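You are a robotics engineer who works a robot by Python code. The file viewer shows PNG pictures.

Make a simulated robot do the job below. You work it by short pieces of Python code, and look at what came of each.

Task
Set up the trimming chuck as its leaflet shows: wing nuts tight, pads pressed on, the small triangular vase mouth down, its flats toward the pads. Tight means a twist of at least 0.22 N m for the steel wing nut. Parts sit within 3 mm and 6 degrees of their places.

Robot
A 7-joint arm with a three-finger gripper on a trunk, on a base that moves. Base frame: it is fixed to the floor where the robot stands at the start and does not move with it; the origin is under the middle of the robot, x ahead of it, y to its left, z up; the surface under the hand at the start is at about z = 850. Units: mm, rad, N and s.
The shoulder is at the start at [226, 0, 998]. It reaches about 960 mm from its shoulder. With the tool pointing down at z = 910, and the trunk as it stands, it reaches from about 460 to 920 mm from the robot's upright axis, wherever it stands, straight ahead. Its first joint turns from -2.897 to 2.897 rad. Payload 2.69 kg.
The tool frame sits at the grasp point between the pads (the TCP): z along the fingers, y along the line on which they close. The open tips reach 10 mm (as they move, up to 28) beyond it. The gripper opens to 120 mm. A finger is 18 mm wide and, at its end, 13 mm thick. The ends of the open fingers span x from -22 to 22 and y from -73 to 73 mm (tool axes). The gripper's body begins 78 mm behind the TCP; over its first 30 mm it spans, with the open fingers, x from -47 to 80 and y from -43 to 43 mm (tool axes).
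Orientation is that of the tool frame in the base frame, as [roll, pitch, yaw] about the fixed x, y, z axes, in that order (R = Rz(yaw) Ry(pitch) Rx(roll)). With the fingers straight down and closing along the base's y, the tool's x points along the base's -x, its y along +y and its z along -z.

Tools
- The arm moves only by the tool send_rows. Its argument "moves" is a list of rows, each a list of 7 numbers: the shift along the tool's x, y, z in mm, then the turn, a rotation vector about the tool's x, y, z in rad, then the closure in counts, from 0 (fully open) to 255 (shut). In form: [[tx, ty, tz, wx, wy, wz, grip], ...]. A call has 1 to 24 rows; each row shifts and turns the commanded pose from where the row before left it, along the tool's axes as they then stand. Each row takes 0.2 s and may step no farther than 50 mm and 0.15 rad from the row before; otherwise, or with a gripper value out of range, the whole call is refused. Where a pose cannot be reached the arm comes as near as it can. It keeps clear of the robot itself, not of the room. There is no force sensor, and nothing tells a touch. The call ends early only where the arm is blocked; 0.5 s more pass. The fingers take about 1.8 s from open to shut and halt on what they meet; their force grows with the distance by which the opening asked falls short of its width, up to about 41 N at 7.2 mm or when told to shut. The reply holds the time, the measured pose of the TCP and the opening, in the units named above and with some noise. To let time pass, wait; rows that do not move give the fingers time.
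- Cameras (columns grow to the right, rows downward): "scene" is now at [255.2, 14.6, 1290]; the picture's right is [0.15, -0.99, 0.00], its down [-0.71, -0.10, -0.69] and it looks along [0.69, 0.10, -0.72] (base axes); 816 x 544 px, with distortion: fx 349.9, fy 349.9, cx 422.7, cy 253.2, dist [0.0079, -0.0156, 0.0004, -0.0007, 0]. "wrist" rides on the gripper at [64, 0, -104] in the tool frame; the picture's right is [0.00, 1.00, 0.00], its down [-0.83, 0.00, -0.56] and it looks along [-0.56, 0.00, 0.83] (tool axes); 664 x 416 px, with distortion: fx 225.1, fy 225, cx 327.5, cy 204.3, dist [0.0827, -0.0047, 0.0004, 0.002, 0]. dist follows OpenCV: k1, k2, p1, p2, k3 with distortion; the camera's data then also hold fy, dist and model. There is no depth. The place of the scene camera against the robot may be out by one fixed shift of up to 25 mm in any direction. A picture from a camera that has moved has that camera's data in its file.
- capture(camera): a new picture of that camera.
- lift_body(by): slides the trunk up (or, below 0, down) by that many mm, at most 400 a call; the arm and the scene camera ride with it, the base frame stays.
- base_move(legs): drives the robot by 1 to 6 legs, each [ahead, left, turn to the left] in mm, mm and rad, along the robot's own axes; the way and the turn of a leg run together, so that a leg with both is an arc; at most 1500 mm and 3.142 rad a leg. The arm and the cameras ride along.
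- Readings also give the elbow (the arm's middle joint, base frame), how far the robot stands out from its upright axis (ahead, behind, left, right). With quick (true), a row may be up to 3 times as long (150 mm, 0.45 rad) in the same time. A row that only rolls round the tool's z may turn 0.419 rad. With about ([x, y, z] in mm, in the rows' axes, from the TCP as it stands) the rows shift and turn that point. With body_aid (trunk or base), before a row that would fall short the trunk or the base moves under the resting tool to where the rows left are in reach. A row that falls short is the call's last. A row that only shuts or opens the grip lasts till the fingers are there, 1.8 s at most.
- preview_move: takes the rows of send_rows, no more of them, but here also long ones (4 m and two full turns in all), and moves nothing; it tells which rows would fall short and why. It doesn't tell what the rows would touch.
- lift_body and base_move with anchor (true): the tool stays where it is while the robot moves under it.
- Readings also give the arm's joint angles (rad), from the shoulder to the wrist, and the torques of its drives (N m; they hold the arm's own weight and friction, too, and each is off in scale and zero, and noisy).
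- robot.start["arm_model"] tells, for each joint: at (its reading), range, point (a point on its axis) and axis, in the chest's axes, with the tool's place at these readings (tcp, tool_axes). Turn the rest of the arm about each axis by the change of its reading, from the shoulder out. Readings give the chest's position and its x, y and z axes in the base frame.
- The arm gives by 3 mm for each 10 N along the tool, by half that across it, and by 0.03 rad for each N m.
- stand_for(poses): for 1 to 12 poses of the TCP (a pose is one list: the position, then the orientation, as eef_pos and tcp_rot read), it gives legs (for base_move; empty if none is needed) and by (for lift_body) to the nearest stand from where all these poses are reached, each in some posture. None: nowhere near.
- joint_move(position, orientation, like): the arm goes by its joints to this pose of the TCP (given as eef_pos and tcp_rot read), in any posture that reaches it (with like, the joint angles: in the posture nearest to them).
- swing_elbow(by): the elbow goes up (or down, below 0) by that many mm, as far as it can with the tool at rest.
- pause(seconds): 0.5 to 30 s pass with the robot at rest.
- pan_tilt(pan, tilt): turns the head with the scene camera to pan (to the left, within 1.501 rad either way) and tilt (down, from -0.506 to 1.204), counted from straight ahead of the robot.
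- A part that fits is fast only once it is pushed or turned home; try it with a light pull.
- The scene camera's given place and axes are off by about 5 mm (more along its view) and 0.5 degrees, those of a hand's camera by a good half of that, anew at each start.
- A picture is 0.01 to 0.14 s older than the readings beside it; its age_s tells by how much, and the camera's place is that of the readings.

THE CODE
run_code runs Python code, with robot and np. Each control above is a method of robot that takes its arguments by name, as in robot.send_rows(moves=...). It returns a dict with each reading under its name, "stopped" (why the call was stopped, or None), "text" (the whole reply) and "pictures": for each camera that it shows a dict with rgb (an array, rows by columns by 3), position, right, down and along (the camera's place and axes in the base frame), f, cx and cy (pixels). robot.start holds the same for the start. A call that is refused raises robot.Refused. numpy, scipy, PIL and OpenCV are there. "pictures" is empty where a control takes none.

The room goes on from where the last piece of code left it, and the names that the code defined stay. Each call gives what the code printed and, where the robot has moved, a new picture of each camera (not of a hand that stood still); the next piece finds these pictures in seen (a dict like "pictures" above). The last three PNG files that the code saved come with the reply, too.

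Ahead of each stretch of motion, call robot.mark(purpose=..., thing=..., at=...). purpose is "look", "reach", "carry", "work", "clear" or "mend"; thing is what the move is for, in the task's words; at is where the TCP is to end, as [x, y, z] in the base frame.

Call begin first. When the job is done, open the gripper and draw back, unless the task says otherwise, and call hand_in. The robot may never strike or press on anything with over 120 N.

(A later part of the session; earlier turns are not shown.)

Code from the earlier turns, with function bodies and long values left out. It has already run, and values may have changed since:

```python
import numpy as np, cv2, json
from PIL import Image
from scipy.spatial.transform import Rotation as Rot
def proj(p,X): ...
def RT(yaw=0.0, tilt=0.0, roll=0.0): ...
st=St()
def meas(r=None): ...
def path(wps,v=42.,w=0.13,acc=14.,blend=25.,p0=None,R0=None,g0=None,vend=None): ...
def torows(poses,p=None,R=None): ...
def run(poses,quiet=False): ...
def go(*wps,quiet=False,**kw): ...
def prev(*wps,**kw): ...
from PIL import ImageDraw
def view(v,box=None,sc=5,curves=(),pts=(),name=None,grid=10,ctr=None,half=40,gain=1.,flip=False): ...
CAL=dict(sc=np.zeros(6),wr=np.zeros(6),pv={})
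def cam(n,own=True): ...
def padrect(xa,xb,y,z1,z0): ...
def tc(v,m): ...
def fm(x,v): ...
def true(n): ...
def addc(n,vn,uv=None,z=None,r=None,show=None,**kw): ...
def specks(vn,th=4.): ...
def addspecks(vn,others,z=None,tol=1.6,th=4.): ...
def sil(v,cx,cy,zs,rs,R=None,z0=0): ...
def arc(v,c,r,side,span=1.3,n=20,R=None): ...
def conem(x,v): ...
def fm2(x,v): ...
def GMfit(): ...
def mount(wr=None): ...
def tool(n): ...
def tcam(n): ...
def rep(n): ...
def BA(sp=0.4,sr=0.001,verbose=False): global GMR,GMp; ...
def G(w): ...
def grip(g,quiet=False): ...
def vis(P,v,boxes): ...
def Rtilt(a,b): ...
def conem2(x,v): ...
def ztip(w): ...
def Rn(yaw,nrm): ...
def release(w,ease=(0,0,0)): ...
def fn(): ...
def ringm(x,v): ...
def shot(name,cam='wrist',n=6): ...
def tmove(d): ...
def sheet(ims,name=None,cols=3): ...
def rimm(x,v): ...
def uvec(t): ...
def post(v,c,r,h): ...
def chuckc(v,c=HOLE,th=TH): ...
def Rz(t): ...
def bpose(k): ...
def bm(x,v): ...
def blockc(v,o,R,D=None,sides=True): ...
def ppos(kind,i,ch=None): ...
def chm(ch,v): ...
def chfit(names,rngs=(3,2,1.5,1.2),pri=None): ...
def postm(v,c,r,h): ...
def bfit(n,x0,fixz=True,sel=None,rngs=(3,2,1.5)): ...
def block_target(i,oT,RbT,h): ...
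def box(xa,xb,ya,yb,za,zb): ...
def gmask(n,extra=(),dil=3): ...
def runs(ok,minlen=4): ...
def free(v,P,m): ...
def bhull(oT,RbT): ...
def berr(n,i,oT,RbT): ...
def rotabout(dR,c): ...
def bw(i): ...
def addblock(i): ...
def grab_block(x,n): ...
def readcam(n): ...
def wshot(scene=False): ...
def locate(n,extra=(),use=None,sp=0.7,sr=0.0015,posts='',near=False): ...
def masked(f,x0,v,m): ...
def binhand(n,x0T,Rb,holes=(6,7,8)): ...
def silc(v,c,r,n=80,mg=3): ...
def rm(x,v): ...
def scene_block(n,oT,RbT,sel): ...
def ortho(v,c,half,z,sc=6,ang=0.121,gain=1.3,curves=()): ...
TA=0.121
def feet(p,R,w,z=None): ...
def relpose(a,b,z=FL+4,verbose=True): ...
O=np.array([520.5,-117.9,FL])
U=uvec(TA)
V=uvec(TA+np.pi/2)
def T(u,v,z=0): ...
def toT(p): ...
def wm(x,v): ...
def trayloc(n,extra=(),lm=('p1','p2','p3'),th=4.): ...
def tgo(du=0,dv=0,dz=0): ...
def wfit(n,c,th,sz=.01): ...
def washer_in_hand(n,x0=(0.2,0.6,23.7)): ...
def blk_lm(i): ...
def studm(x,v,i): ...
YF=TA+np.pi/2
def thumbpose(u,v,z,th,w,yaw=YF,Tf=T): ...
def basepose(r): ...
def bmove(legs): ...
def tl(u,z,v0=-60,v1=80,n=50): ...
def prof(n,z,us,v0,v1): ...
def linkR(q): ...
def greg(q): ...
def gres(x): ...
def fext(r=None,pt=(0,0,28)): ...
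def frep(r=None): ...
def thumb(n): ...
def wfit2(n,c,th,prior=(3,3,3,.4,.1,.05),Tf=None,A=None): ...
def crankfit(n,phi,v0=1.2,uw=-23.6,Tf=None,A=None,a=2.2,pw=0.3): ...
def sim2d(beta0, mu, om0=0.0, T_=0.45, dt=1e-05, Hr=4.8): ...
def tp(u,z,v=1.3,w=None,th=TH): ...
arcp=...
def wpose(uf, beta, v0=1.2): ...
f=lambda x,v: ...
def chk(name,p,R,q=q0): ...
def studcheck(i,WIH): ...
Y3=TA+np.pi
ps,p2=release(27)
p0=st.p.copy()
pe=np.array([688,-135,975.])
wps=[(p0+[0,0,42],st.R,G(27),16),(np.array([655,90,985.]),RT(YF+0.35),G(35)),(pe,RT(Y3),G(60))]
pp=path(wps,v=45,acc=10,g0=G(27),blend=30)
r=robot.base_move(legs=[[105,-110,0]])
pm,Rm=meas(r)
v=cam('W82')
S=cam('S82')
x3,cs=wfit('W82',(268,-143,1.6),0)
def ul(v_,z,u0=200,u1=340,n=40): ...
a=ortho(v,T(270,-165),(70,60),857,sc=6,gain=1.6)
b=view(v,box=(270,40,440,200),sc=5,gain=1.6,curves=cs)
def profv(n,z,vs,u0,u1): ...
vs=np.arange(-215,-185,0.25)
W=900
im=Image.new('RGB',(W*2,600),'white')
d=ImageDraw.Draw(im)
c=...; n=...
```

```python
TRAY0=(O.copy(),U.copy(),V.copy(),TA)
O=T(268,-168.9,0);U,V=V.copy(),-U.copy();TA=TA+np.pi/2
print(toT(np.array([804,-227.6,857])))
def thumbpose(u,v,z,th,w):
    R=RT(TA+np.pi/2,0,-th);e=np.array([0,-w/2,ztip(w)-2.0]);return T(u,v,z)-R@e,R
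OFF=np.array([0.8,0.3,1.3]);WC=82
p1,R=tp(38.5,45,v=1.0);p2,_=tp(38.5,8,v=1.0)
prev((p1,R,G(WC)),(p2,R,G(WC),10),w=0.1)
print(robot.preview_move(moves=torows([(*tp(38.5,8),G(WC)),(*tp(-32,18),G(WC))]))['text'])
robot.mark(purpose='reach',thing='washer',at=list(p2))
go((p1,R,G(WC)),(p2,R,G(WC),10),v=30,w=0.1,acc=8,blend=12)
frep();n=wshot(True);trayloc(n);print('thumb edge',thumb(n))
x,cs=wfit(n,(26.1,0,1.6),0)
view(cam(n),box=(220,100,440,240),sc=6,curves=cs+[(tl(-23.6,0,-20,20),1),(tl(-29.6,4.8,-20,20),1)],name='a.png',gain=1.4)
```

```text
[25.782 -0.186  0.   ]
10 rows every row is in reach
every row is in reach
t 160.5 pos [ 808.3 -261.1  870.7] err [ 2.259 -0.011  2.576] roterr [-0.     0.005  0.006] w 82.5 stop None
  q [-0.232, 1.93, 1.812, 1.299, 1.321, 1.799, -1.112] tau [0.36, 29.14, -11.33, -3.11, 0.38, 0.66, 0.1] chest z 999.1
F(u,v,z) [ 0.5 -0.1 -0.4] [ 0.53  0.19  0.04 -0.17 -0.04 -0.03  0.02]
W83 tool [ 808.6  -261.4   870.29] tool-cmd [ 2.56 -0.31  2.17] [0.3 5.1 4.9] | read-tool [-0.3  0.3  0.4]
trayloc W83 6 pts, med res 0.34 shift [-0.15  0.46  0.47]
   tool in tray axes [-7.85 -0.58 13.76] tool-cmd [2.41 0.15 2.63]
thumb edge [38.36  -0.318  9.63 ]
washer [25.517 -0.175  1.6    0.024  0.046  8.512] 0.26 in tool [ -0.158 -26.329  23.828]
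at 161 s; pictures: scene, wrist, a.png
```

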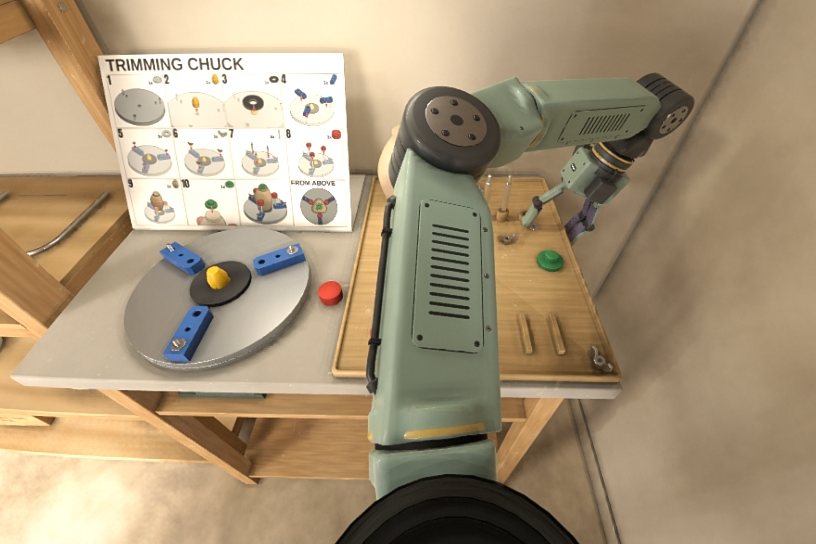

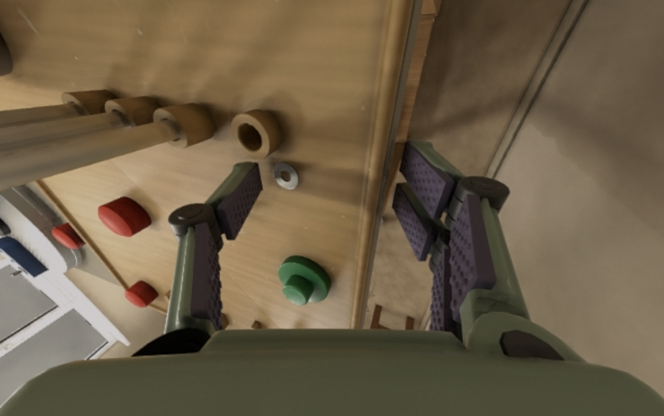

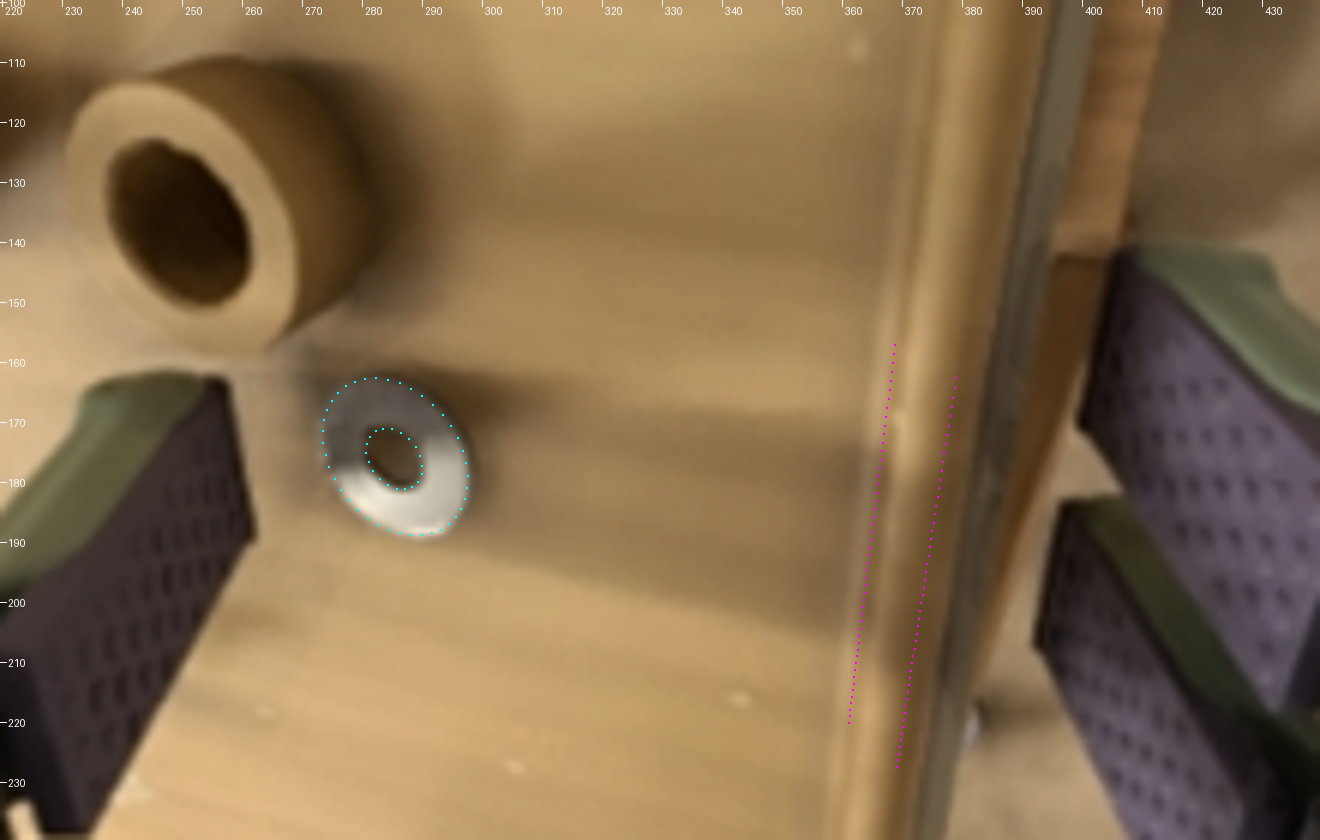

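```python
robot.mark(purpose='work',thing='washer',at=list(tgo(-38,0.3,-9.0)))
go((tgo(-0.5,0.3,-9.0),st.R,st.g,4),(tgo(-38,0.3,-9.0),st.R,st.g),v=4.5,acc=2,blend=1)
frep();n=wshot();trayloc(n);print('thumb edge',thumb(n))
x,cs=wfit(n,(thumb(n)[0]-9,0,1.6),0)
view(cam(n),box=(220,110,370,230),sc=8,curves=cs+[(tl(-21.8,0,-20,20),1),(tl(-27.8,4.8,-20,20),1),(tl(-27.8,-8,-20,20),2)],name='a.png',gain=1.4)
```

```text
t 163.5 pos [ 811.8 -298.2  862.9] err [1.47  0.647 3.776] roterr [0.008 0.003 0.003] w 83.0 stop None
  q [-0.122, 1.899, 1.834, 1.196, 1.333, 1.815, -1.121] tau [0.89, 26.3, -10.52, -2.46, -0.39, -0.56, 0.1] chest z 999.2
F(u,v,z) [ 2.7 -0.4  7.2] [ 1.06 -3.9   0.43  0.37 -0.82 -1.26  0.02]
W84 tool [ 811.4  -298.21  862.66] tool-cmd [1.07 0.63 3.53] [8.4 3.3 4. ] | read-tool [0.4 0.  0.2]
trayloc W84 4 pts, med res 0.66 shift [-0.42 -0.64 -1.45]
   tool in tray axes [-45.79   1.48   4.2 ] tool-cmd [ 0.65 -0.    2.08]
thumb edge [0.625 1.693 0.513]
washer [-10.136  -0.135   1.6     0.059   0.044   8.636] 0.4 in tool [  1.777 -31.961  15.999]
at 164 s; pictures: scene, wrist, a.png
```

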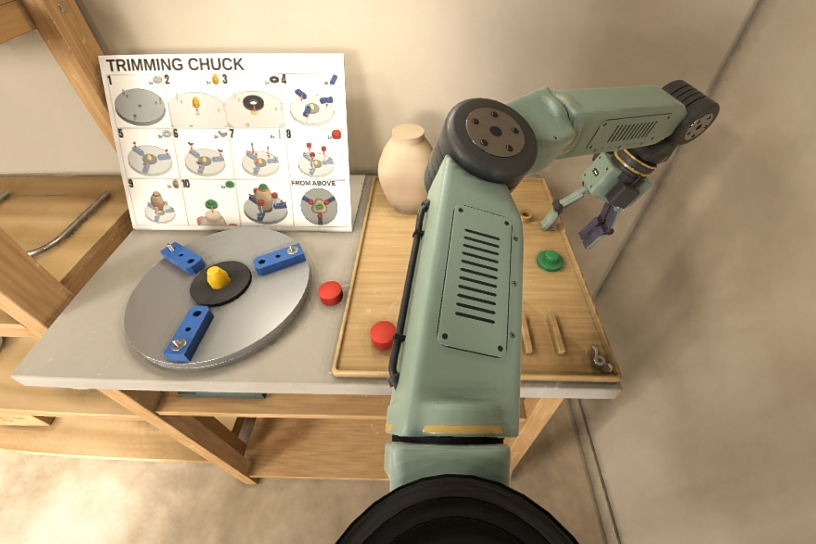

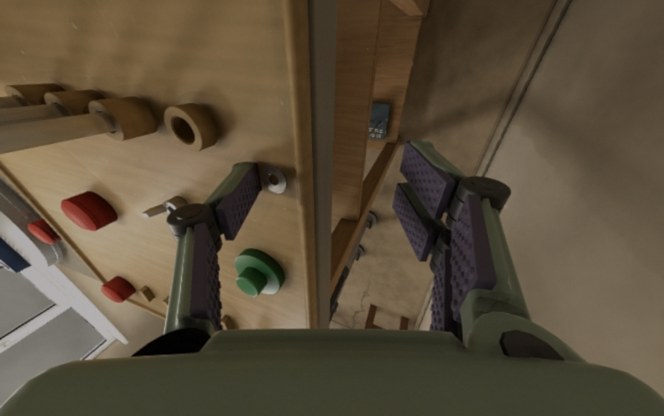

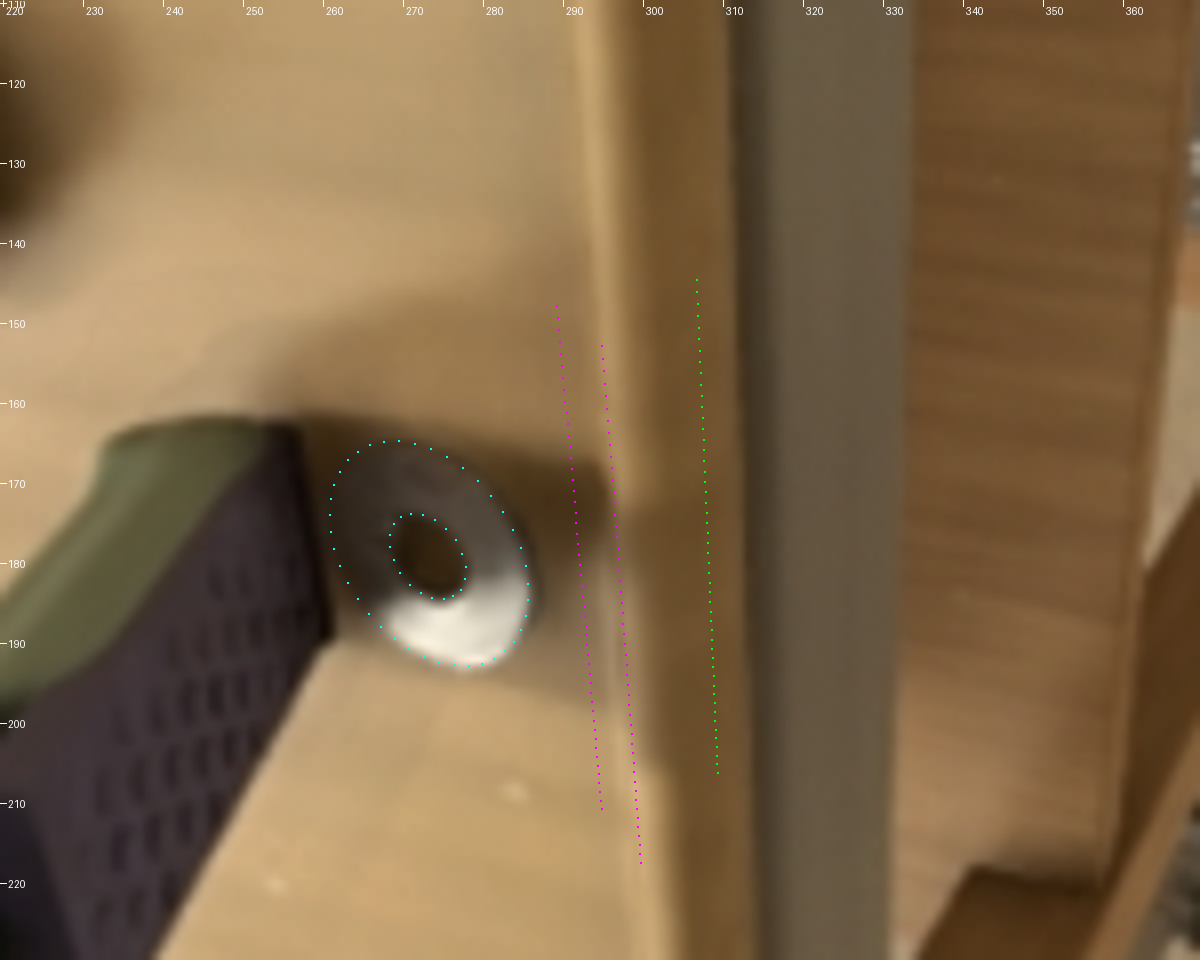

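```python
CAL['pv']['W84']=0.5*readcam('W84');print('thumb edge',thumb('W84'))
x,cs=wfit('W84',(-9,0,1.6),0)
us=np.arange(-36,-16,0.1);W=900;im=Image.new('RGB',(W*2,600),'white');d=ImageDraw.Draw(im)
P1={}
for k,z in enumerate([-8,4.8]):
    for n,v0,v1,c in [('W84',-45,-15,'red'),('W83',-45,-15,'blue'),('W82',-45,-15,'green')]: P1[k,n,c]=prof(n,z,us,v0,v1)
T3=(O.copy(),U.copy(),V.copy(),TA);O,U,V,TA=TRAY0
for k,z in enumerate([-8,4.8]):
    for n,v0,v1,c in [('W65',-45,-15,'orange'),('W64',-45,-15,'purple')]: P1[k,n,c]=prof(n,z,us,v0,v1)
O,U,V,TA=T3
for (k,n,c),pr in P1.items(): d.line([(k*W+(u+36)*45,600-y*3.5) for u,y in zip(us,pr)],fill=c)
for k in (0,1):
    for u in range(-36,-16,1): d.line([k*W+(u+36)*45,0,k*W+(u+36)*45,600],fill=(220,220,220));d.text((k*W+(u+36)*45,5),str(u),fill='black')
im.save('b.png')
```

```text
thumb edge [1.211 1.184 2.03 ]
washer [-8.503  0.322  1.6    0.069  0.062  8.695] 0.33 in tool [  0.824 -32.358  17.792]
at 164 s; pictures: b.png
```

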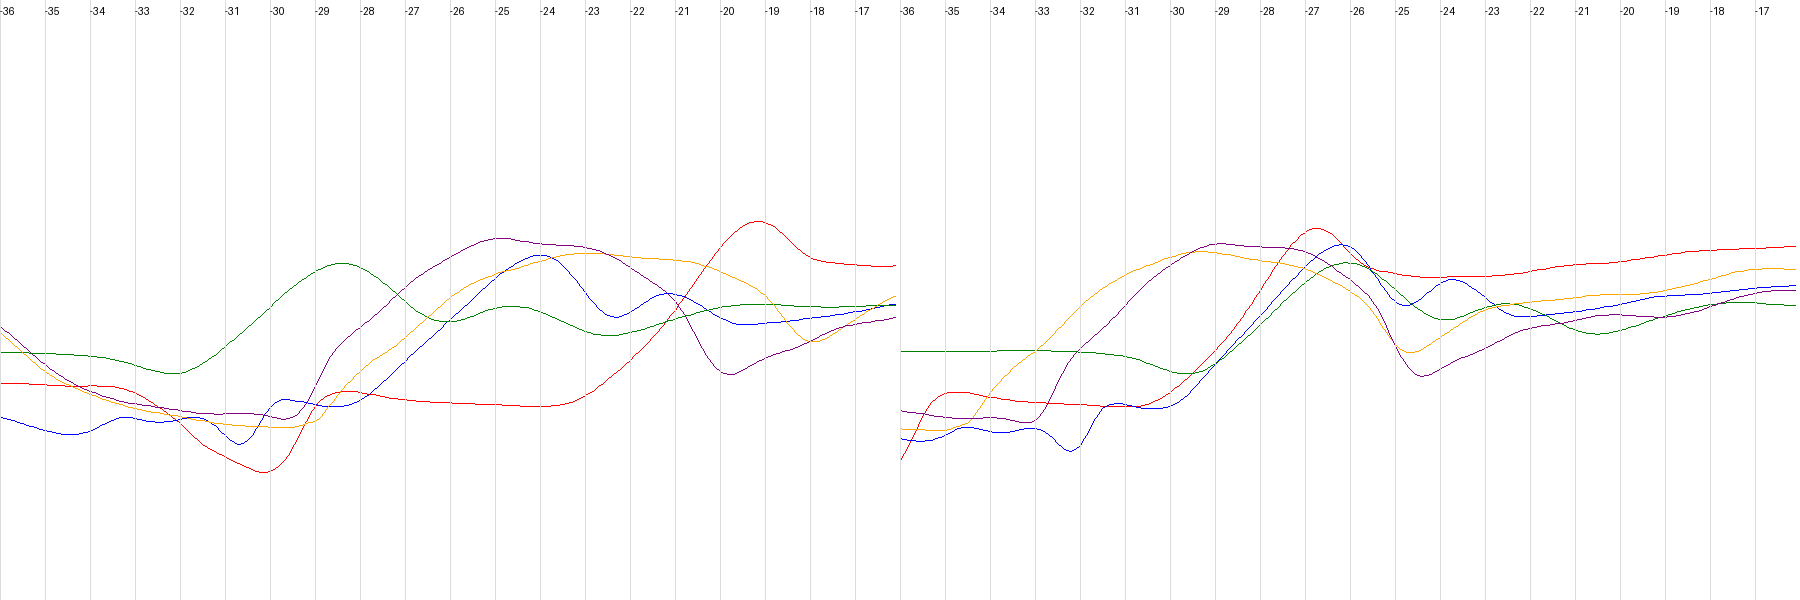

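```python
pts=[(-3.3,0.3),(-6.5,0.3),(-7.9,0.3),(-7.9,0.4)]+[(-6.5+u+5.45,1.5+z+0.7-3.3) for u,z in arcp];print(np.round(pts,1))
ps=[(tgo(u,-0.5,z),st.R,st.g) for u,z in pts]
robot.mark(purpose='work',thing='washer',at=list(ps[-1][0]))
run(ps);frep()
n=wshot();print('thumb edge',thumb(n))
view(cam(n),box=(220,120,370,220),sc=8,name='a.png',gain=1.5)
```

```text
[[ -3.3   0.3]
 [ -6.5   0.3]
 [ -7.9   0.3]
 [ -7.9   0.4]
 [ -8.6   4.2]
 [-10.    7.6]
 [-12.1  10.6]
 [-14.7  13.2]
 [-17.7  15.4]
 [-21.1  16.9]
 [-24.8  17.6]
 [-28.   17.6]
 [-30.6  17.3]
 [-32.6  16.9]]
t 166.7 pos [ 816.2 -330.3  877.8] err [1.445 0.799 1.776] roterr [0.002 0.003 0.004] w 82.1 stop None
  q [-0.028, 1.897, 1.834, 1.075, 1.328, 1.854, -1.094] tau [0.16, 31.24, -10.42, -2.72, 0.35, 0.55, 0.04] chest z 999.1
F(u,v,z) [ 0.6 -0.1  0.1] [ 0.33 -0.04 -0.09  0.16 -0.08 -0.13 -0.04]
W85 tool [ 816.85 -330.18  877.9 ] tool-cmd [2.09 0.92 1.88] [1.9 4.1 4.4] | read-tool [-0.6 -0.1 -0.1]
thumb edge [-31.539  -0.339  16.626]
at 167 s; pictures: scene, wrist, a.png
```

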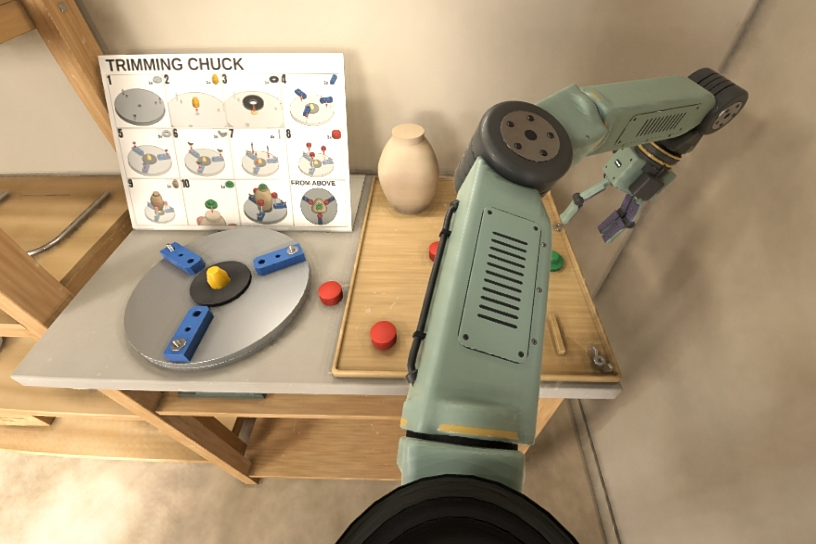

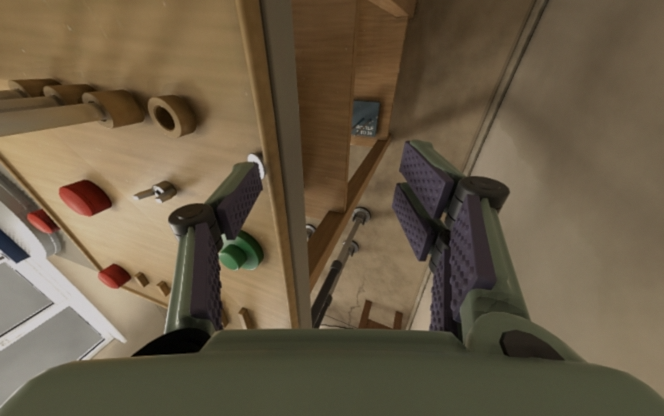

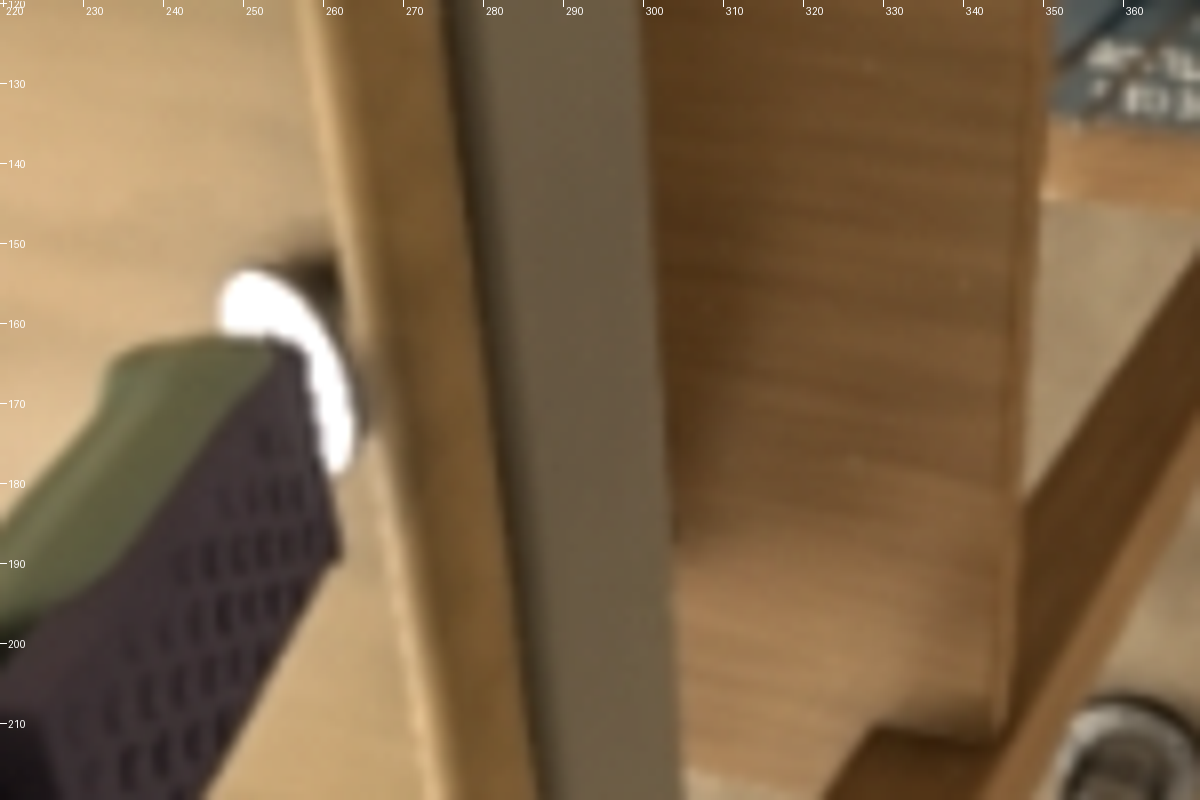

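```python
R=RT(TA+np.pi/2);OFF=np.array([1.8,0.6,1.8]);p=T(-27,-0.3,45)-OFF
robot.mark(purpose='reach',thing='washer',at=list(p))
pm,Rm=tp(-26,27,v=-0.3,th=np.radians(18),w=74)
go((pm,Rm,G(74)),(p,R,G(40)),v=14,acc=6,w=0.08,blend=6)
frep();n=wshot(True);trayloc(n)
x,cs=wfit2(n,(-20,0,5),-0.4,prior=(3,3,.5,.3,.05,.1))
view(cam(n),box=(270,120,390,210),sc=8,gain=1.4,curves=cs+[(tl(-24.1,4.8,-20,20),1),(tl(-30.1,4.8,-20,20),1)],name='a.png')
```

```text
t 168.8 pos [ 810.1 -280.6  901.5] err [ 1.416 -0.017  1.3  ] roterr [-0.002  0.001  0.002] w 39.8 stop None
  q [-0.431, 1.911, 1.606, 1.412, 1.225, 1.592, -1.101] tau [-0.39, 26.48, -13.28, -2.69, 0.06, -0.05, 0.13] chest z 999.1
F(u,v,z) [-0.1  0.5  0.1] [-0.22 -0.28 -0.17 -0.39  0.11 -0.03  0.05]
W86 tool [ 809.55 -280.1   901.49] tool-cmd [0.87 0.48 1.29] [-1.6  1.6  1.4] | read-tool [ 0.5 -0.5  0. ]
trayloc W86 8 pts, med res 0.22 shift [-0.11  1.03 -0.17]
   tool in tray axes [-25.97   0.62  44.33] tool-cmd [0.76 1.51 1.13]
washer [-17.46  -0.     4.9   -0.3    0.03   8.64] tilt deg -17.3 0.17
at 169 s; pictures: scene, wrist, a.png
```

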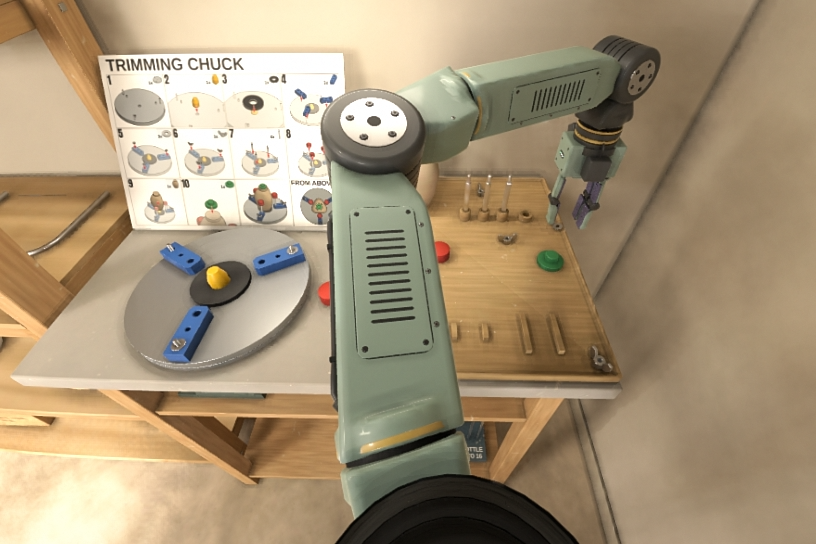

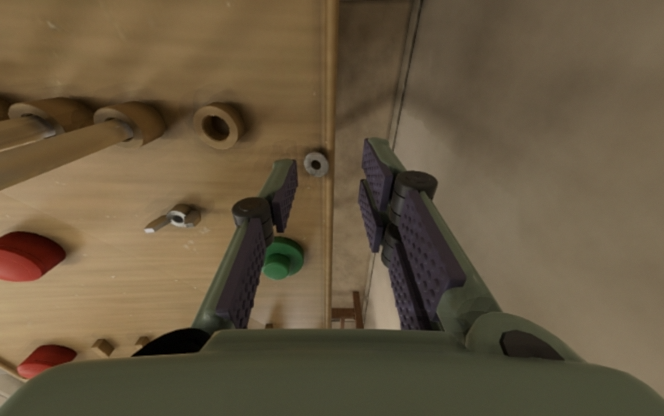

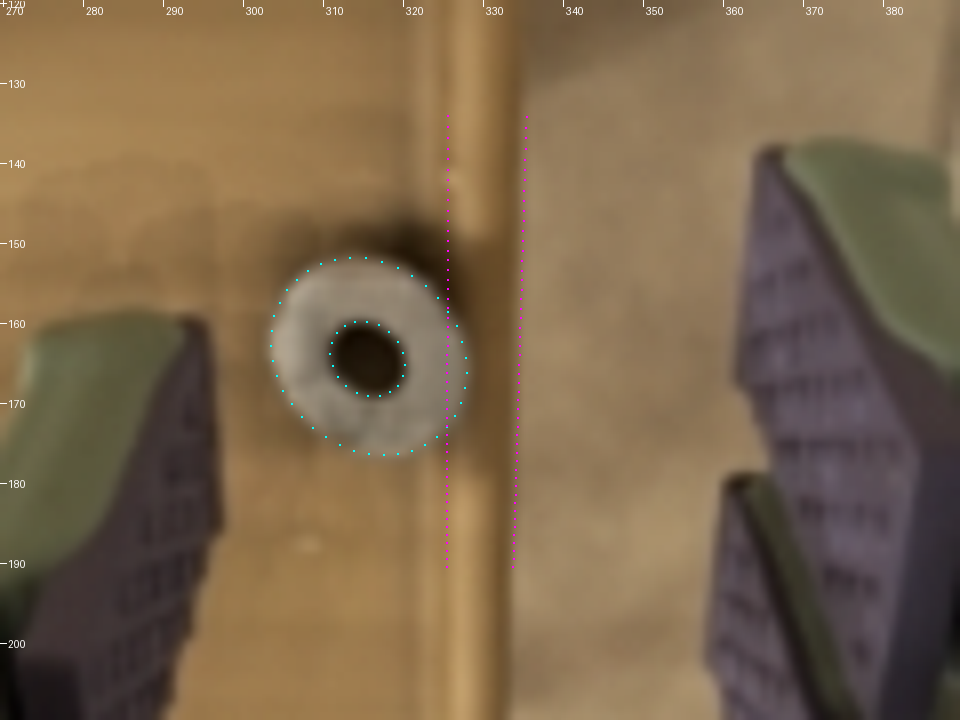

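```python
p=tgo(-0.5,-0.5,-16.0)
robot.mark(purpose='reach',thing='washer',at=list(p))
go((p+[0,0,4],st.R,st.g),(p,st.R,st.g,2.5),v=7,acc=3,blend=0);frep()
n=wshot();trayloc(n)
x,cs=wfit2(n,(-17.5,0,5),-0.3,prior=(3,3,.5,.3,.05,.1))
view(cam(n),box=(270,130,390,210),sc=8,gain=1.4,curves=cs+[(tl(-23.6,4.8,-20,20),1),(tl(-29.6,4.8,-20,20),1)],name='a.png')
```

```text
t 170.0 pos [ 810.2 -281.3  887. ] err [ 0.959 -0.281  2.8  ] roterr [0.    0.001 0.002] w 39.8 stop None
  q [-0.433, 1.894, 1.621, 1.424, 1.241, 1.571, -1.107] tau [-0.18, 26.87, -12.84, -3.2, -0.02, 0.0, 0.07] chest z 999.1
F(u,v,z) [-0.2  0.4  0. ] [-0.01  0.03  0.36 -1.05  0.02  0.02 -0.01]
W87 tool [ 810.76 -280.25  886.5 ] tool-cmd [1.52 0.77 2.3 ] [0.  1.1 1.5] | read-tool [-0.6 -1.   0.5]
trayloc W87 11 pts, med res 0.28 shift [-0.32  1.73 -0.15]
   tool in tray axes [-25.54  -0.44  29.35] tool-cmd [1.2  2.5  2.15]
washer [-17.52  -0.12   4.84  -0.34   0.03   8.76] tilt deg -19.4 0.17
at 170 s; pictures: scene, wrist, a.png
```

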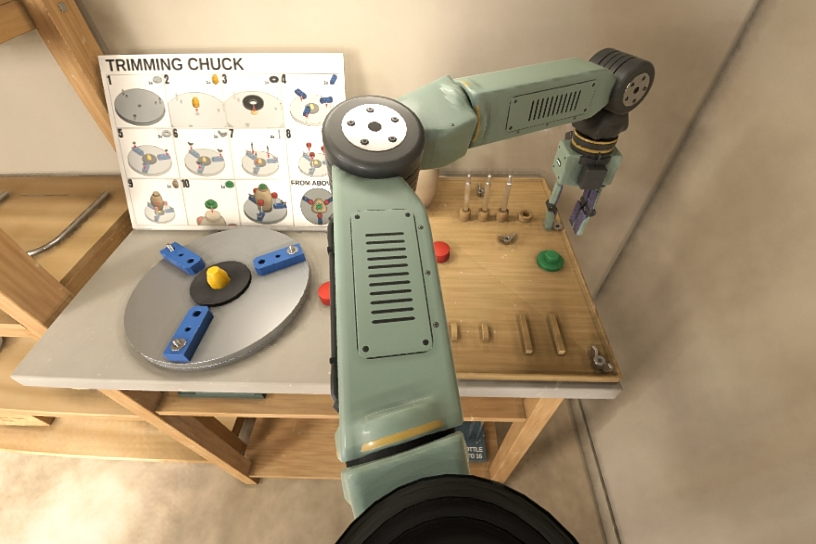

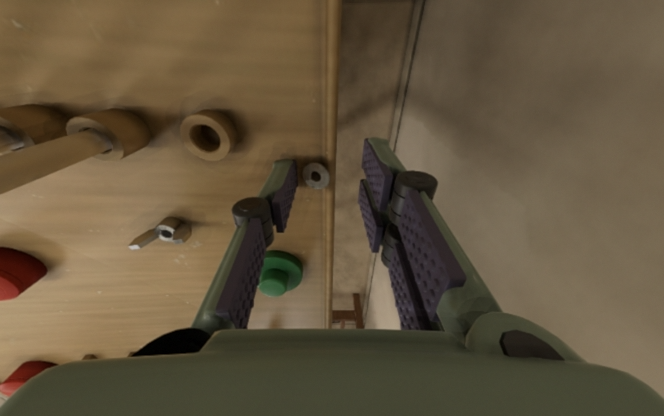

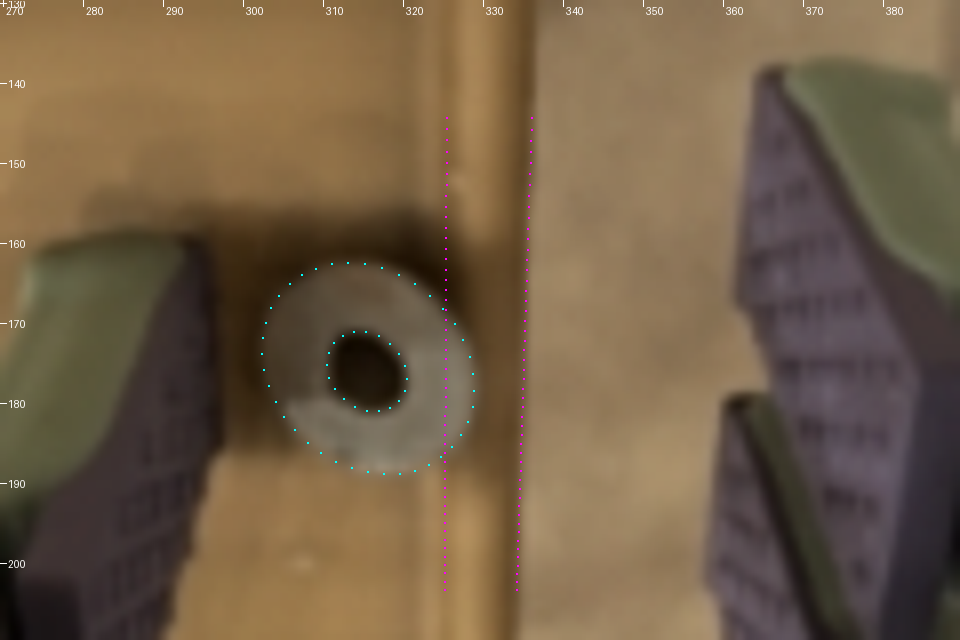

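```python
p=tgo(-1.2,0.3,-1.1)
robot.mark(purpose='work',thing='washer',at=list(p))
run([(p,st.R,st.g)]+[(p,st.R,G(w)) for w in (35,31.3,27.7,24)]);frep()
n=wshot();trayloc(n)
x,cs=wfit2(n,(-22,0,6),-0.5,prior=(3,3,1,.3,.05,.1))
view(cam(n),box=(280,135,380,205),sc=8,gain=1.5,curves=cs+[(tl(-23.6,4.8,-20,20),1),(tl(-29.6,4.8,-20,20),1)],name='a.png')
```

```text
t 171.4 pos [ 808.7 -280.3  886.3] err [-0.388  1.946  3.2  ] roterr [ 0.001 -0.002  0.003] w 24.1 stop None
  q [-0.433, 1.894, 1.623, 1.429, 1.244, 1.567, -1.11] tau [0.26, 24.8, -12.67, -1.82, -0.4, -0.33, 0.1] chest z 999.1
F(u,v,z) [ 1.3 -0.5  3.5] [ 0.43 -2.01  0.53  0.34 -0.37 -0.31  0.02]
W88 tool [ 809.86 -280.88  886.26] tool-cmd [0.78 1.36 3.16] [ 0.7 -1.8  2.5] | read-tool [-1.2  0.6  0. ]
trayloc W88 14 pts, med res 0.3 shift [ 0.03  1.5  -0.06]
   tool in tray axes [-26.34   0.21  29.2 ] tool-cmd [0.81 2.86 3.1 ]
washer [-22.25  -0.8    6.17  -0.5    0.03   8.71] tilt deg -28.8 0.31
at 171 s; pictures: scene, wrist, a.png
```

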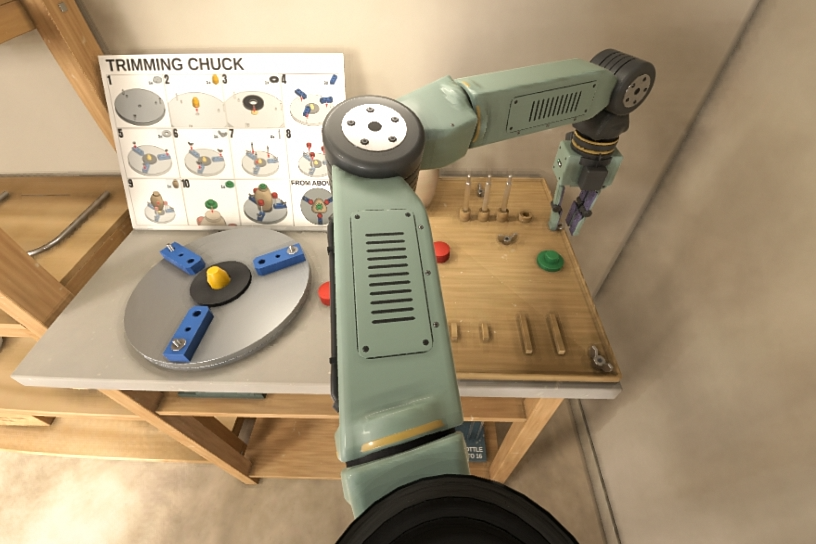

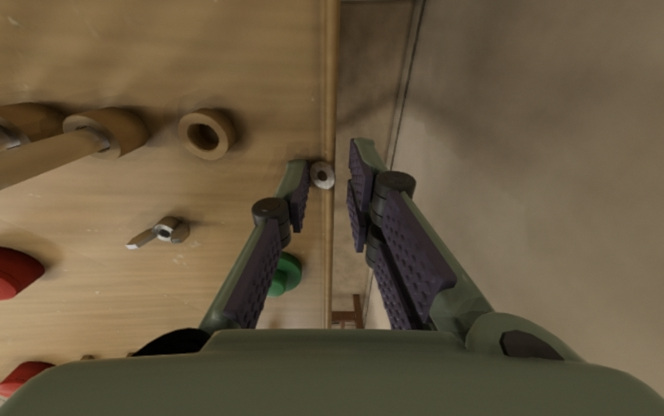

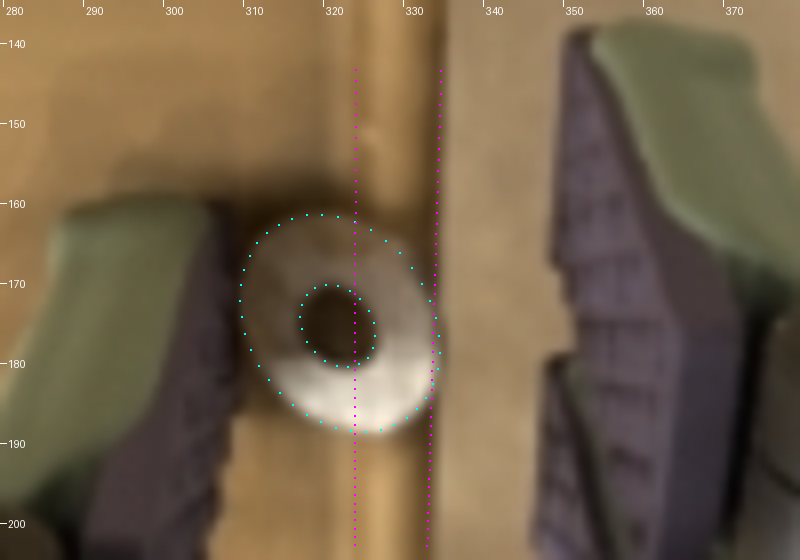

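```python
g=G(20.5);ps=[(st.p.copy(),st.R,g)]+[(tgo(u,-0.5,z),st.R,g) for u,z in [(-0.6,0.3),(-1.1,1.8),(-1.5,3.4),(-1.8,5.0),(-2.0,6.4)]]
robot.mark(purpose='work',thing='washer',at=list(ps[-1][0]))
run(ps);frep()
n=wshot();trayloc(n)
x,cs=wfit2(n,(-25,-0.8,6.5),-0.2,prior=(3,3,1,.3,.05,.1))
view(cam(n),box=(280,135,380,205),sc=8,gain=1.5,curves=cs+[(tl(-23.6,4.8,-20,20),1),(tl(-29.6,4.8,-20,20),1)],name='a.png')
```

```text
t 172.9 pos [ 810.8 -283.2  891.4] err [0.974 0.971 1.9  ] roterr [0.    0.    0.001] w 19.9 stop None
  q [-0.424, 1.901, 1.618, 1.415, 1.239, 1.576, -1.107] tau [0.01, 27.61, -13.13, -2.84, -0.13, 0.12, 0.12] chest z 999.1
F(u,v,z) [-0.3 -0.4 -1.3] [ 0.18  0.72  0.02 -0.62 -0.1   0.14  0.04]
W89 tool [ 811.35 -282.23  892.2 ] tool-cmd [1.52 1.94 2.7 ] [ 0.1 -0.2  0.8] | read-tool [-0.5 -1.  -0.8]
trayloc W89 12 pts, med res 0.32 shift [0.79 0.   0.18]
   tool in tray axes [-29.43  -1.67  35.38] tool-cmd [2.31 1.94 2.88]
washer [-22.98  -1.45   6.41  -0.26   0.05   8.36] tilt deg -14.9 0.72
at 173 s; pictures: scene, wrist, a.png
```

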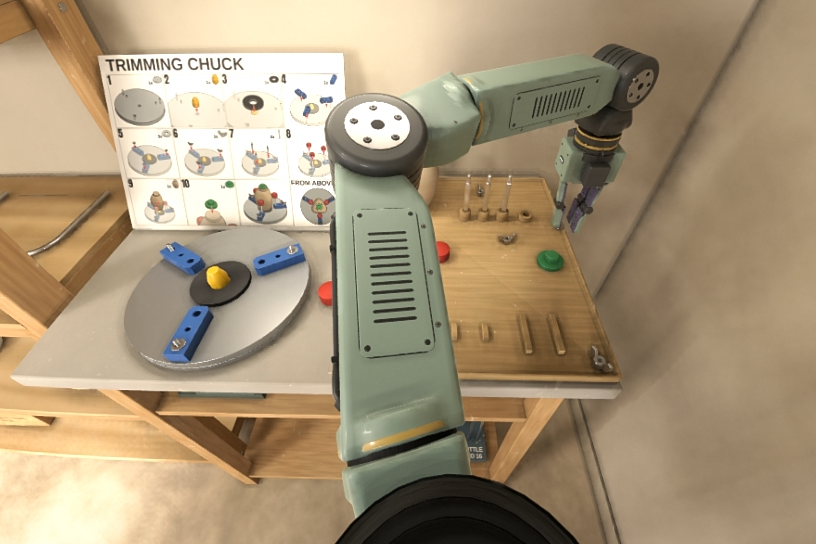

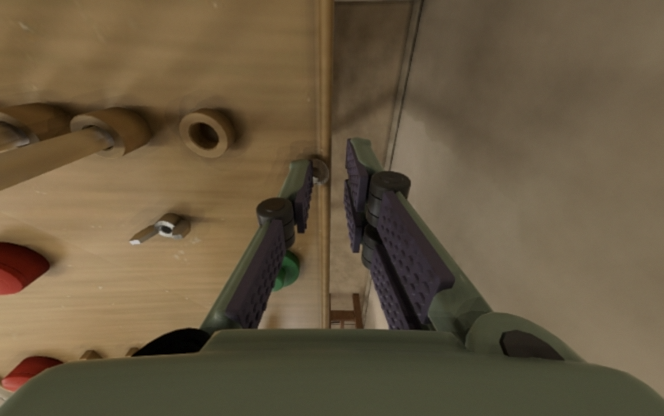

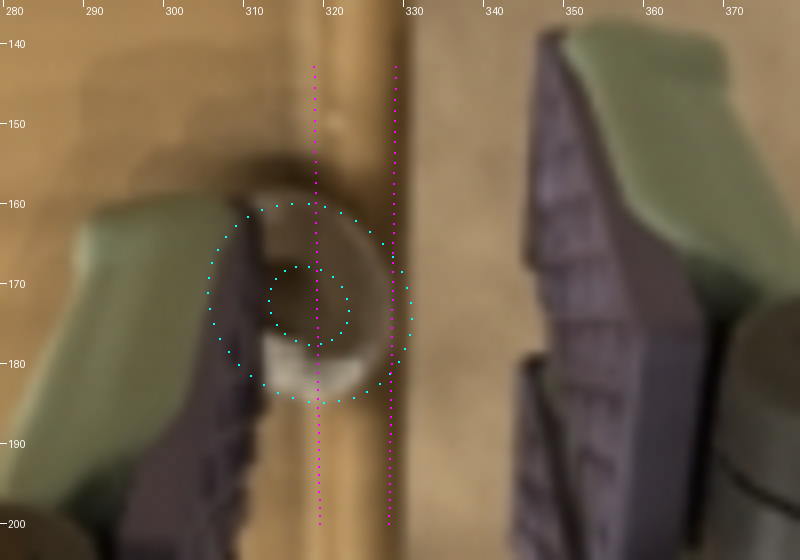

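```python
import time
def vsim(x,z,a,mu,mup,c,traj,T_,dt=1e-4,Hr=4.8,gam=None):
    """vectorised; thumb: vertical face at tu (solid for u>tu), bottom at tz, chamfer c wide, c high"""
    x,z,a=[np.array(t,float).copy() for t in (x,z,a)];N=len(x);L,t=9.,0.8;I=23.2;g=9810.;k=1.5e6;cd=900.
    vx,vz,om=np.zeros(N),np.zeros(N),np.zeros(N);S1=np.array([L,L,-L,-L])[:,None];S2=np.array([t,-t,t,-t])[:,None]
    mem=np.zeros((16,N));one=np.ones((4,N));tu0,tz0=traj(0.);r2=0.70711;MU=np.r_[np.tile(mu,(10,1)),np.tile(mup,(6,1))];umin=x.copy()
    for it in range(int(T_/dt)):
        tu,tz=traj(it*dt);tvu,tvz=(tu-tu0)/dt,(tz-tz0)/dt;tu0,tz0=tu,tz
        ca,sa=np.cos(a),np.sin(a);px=x+S1*ca-S2*sa;pz=z+S1*sa+S2*ca
        d1=np.where(px>-0.5,-pz,-1)
        top=(Hr-pz)<-px;d2=np.where((px<0)&(px>-6),np.where(top,Hr-pz,-px),-1)
        qx=np.array([0*x,0*x-6,tu,tu+c]);qz=np.array([0*x+Hr,0*x+Hr,tz+c,tz]);s1=(qx-x)*ca+(qz-z)*sa;s2=-(qx-x)*sa+(qz-z)*ca
        e1,e2=L-abs(s1),t-abs(s2);f2=e2<e1;d3=np.minimum(e1,e2);n3x=np.where(f2,sa*np.sign(s2),-ca*np.sign(s1));n3z=np.where(f2,-ca*np.sign(s2),-sa*np.sign(s1))
        a1,a2,a3=px-tu,(px-tu+pz-tz-c)*r2,pz-tz;d4=np.minimum(np.minimum(a1,a2),a3);n4x=np.where(d4==a1,-1,np.where(d4==a2,-r2,0));n4z=np.where(d4==a1,0,np.where(d4==a2,-r2,-1))
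        D=np.r_[d1,d2,d3,d4];NX=np.r_[0*one,1.*~top,n3x,n4x];NZ=np.r_[one,1.*top,n3z,n4z];RX=np.r_[px,px,qx,px]-x;RZ=np.r_[pz,pz,qz,pz]-z
        ux=vx-om*RZ;uz=vz+om*RX;ux[10:]-=tvu;uz[10:]-=tvz
        Nn=np.maximum(0,k*np.minimum(D,0.2)-cd*(ux*NX+uz*NZ))*(D>0);vt=-ux*NZ+uz*NX;lim=MU*Nn
        mem=np.clip(mem-k*vt*dt,-lim,lim);f=np.clip(mem-0.5*cd*vt,-lim,lim);fx=Nn*NX-f*NZ;fz=Nn*NZ+f*NX
        vx+=fx.sum(0)*dt;vz+=(fz.sum(0)-g)*dt;om+=(RX*fz-RZ*fx).sum(0)/I*dt;x+=vx*dt;z+=vz*dt;a+=om*dt;umin=np.minimum(umin,x)
    return x,z,180-np.degrees(a),umin
def lean0(al):
    d=4.8/np.tan(al);return d-9*np.cos(al)+0.8*np.sin(al),9*np.sin(al)+0.8*np.cos(al),np.pi-al,d+1.6*np.sin(al)
import itertools
PAR=list(itertools.product([0.4,0.55,0.7,0.85,1.0],[0.7,1.2],[1.0,1.4,2.0]))
# start angle (deg), net move of thumb in u while it rises 5 mm (+ = retreat)
STR=[(37,-0.7),(42,-2),(27,-4),(30,-3),(33,-2),(33,-1),(37,0.3),(42,1),(48,1.5),(55,2.5)]
cfg=np.array([p+s for p in PAR for s in STR]);al=np.radians(cfg[:,3]);x,z,a,uf=lean0(al);cc=cfg[:,2];tu=uf-np.maximum(0,cc-1.6*np.cos(al))+0.01
def traj(t):
    s=np.clip((t-0.03)/0.35,0,1);s=s*s*(3-2*s);s2=np.clip((t-0.45)/0.12,0,1);return tu+cfg[:,4]*s+4*s2,0*tu+5*s
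t0=time.time();X,Zz,A,um=vsim(x,z,a,cfg[:,0],cfg[:,1],cc,traj,0.75);print(time.time()-t0)
print('            ',STR)
for i,p in enumerate(PAR): print(p,' '.join(('F%4.1f'%X[j] if abs(A[j])<3 and Zz[j]>5 else ('OUT  ' if Zz[j]<0 else '%3.0f  '%A[j])) for j in range(i*len(STR),(i+1)*len(STR))))
```

```text
5.708303689956665
             [(37, -0.7), (42, -2), (27, -4), (30, -3), (33, -2), (33, -1), (37, 0.3), (42, 1), (48, 1.5), (55, 2.5)]
(0.4, 0.7, 1.0) F-2.4 F-4.6 F-2.8 F-2.9 F-2.7 F-1.7 F-1.6 F-2.2 F-2.8  23  
(0.4, 0.7, 1.4)  25    24   F-2.8  27    26    26    24    24    23    23  
(0.4, 0.7, 2.0)  25    24    27    27    26    26    24    24    23    23  
(0.4, 1.2, 1.0) F-2.4 F-4.6 F-2.8 F-2.9 F-2.7 F-1.7 F-1.6 F-2.2 F-2.8  23  
(0.4, 1.2, 1.4)  25    24   F-2.8  27    26    26    24    24    23   F-2.2
(0.4, 1.2, 2.0)  25    24    27    27    26    26    24    24   F-2.4 F-2.7
(0.55, 0.7, 1.0) F-2.4 F-4.6 F-2.8 F-2.9 F-2.7 F-1.7 F-1.6 F-2.2 F-2.8  28  
(0.55, 0.7, 1.4)  31    29   F-2.8  30    31    31    30    29    28    28  
(0.55, 0.7, 2.0)  31    29    27    30    31    31    30    29    28   F-2.4
(0.55, 1.2, 1.0) F-2.4 F-4.6 F-2.8 F-2.9 F-2.7 F-1.7 F-1.6 F-2.2 F-2.8 F-2.8
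(0.55, 1.2, 1.4)  31   F-1.8 F-2.8  30    31    31    30   F-1.8 F-2.5 F-2.9
(0.55, 1.2, 2.0)  31   F-1.8  27    30    31    31    30   F-1.8 F-2.5 F-3.0
(0.7, 0.7, 1.0) F-2.4 F-4.6 F-2.8 F-2.9 F-2.7 F-1.7 F-1.6 F-2.2 F-2.8 F-2.6
(0.7, 0.7, 1.4) F-1.0 F-1.8 F-2.8  30    33    33   F-1.0 F-1.8 F-2.5 F-2.8
(0.7, 0.7, 2.0) F-1.0 F-1.8  27    30    33    33   F-1.0 F-1.8 F-2.5 F-3.1
(0.7, 1.2, 1.0) F-2.4 F-4.6 F-2.8 F-2.9 F-2.7 F-1.7 F-1.6 F-2.2 F-2.8 F-3.1
(0.7, 1.2, 1.4) F-1.3 F-1.8 F-2.8  30    33    33   F-1.1 F-1.8 F-2.5 F-3.1
(0.7, 1.2, 2.0) F-1.3 F-1.8  27    30    33    33   F-1.1 F-1.8 F-2.5 F-3.1
(0.85, 0.7, 1.0) F-2.4 F-4.6 F-2.8 F-2.9 F-2.7 F-1.7 F-1.6 F-2.2 F-2.8 F-3.1
(0.85, 0.7, 1.4) F-1.0 F-1.8 F-2.8  30    33    33   F-1.0 F-1.8 F-2.5 F-3.1
(0.85, 0.7, 2.0) F-1.0 F-1.8  27    30    33    33   F-1.0 F-1.8 F-2.5 F-2.8
(0.85, 1.2, 1.0) F-2.4 F-4.6 F-2.8 F-2.9 F-2.7 F-1.7 F-1.6 F-2.2 F-2.8 F-3.1
(0.85, 1.2, 1.4) F-1.3 F-1.8 F-2.8  30    33    33   F-1.1 F-1.8 F-2.5 F-3.2
(0.85, 1.2, 2.0) F-1.3 F-1.8  27    30    33    33   F-1.1 F-1.8 F-2.5 F-2.9
(1.0, 0.7, 1.0) F-2.4 F-4.6 F-2.8 F-2.9 F-2.7 F-1.7 F-1.6 F-2.2 F-2.8 F-3.1
(1.0, 0.7, 1.4) F-1.0 F-1.8 F-2.8  30    33    33   F-1.0 F-1.8 F-2.5  55  
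(1.0, 0.7, 2.0) F-1.0 F-1.8  27    30    33    33   F-1.0 F-1.8 F-2.5 F-3.1
(1.0, 1.2, 1.0) F-2.4 F-4.6 F-2.8 F-2.9 F-2.7 F-1.7 F-1.6 F-2.2 F-2.8 F-3.1
(1.0, 1.2, 1.4) F-1.3 F-1.8 F-2.8  30    33    33   F-1.1 F-1.8 F-2.5 F-3.0
(1.0, 1.2, 2.0) F-1.3 F-1.8  27    30    33    33   F-1.1 F-1.8 F-2.5 F-3.0
at 173 s; pictures: none, as the robot has not moved
```

```python
g=G(36);p1=tgo(2.0,0.8,0.5);p2=tgo(2.0,0.8,-6.5)
robot.mark(purpose='mend',thing='washer',at=list(p2))
run([(p1,st.R,g),(p1*0.45+p2*0.55,st.R,g),(p1*0.12+p2*0.88,st.R,g),(p2,st.R,g)]);frep()
n=wshot();trayloc(n)
x,cs=wfit2(n,(-21,-0.8,5.8),-0.45,prior=(3,3,1,.3,.05,.1))
view(cam(n),box=(280,135,380,205),sc=8,gain=1.5,curves=cs+[(tl(-23.6,4.8,-20,20),1),(tl(-29.6,4.8,-20,20),1)],name='a.png')
```

```text
t 173.9 pos [ 810.  -282.3  886.6] err [ 1.21  -0.018  3.6  ] roterr [ 0.001 -0.002  0.001] w 35.7 stop None
  q [-0.431, 1.895, 1.623, 1.429, 1.244, 1.567, -1.112] tau [-0.31, 24.78, -11.15, -2.08, 0.03, 0.0, 0.06] chest z 999.2
F(u,v,z) [-0.2  0.3  4.9] [-0.14 -2.02  2.05  0.09  0.06  0.02 -0.02]
W90 tool [ 810.42 -282.01  886.78] tool-cmd [1.63 0.27 3.78] [ 0.3 -1.4  1.4] | read-tool [-0.4 -0.3 -0.2]
trayloc W90 14 pts, med res 0.23 shift [-0.6   1.49 -0.41]
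   tool in tray axes [-27.46   0.42  29.37] tool-cmd [1.03 1.76 3.37]
washer [-20.7   -1.26   5.28  -0.41   0.02   8.62] tilt deg -23.4 0.27
at 174 s; pictures: scene, wrist, a.png
```

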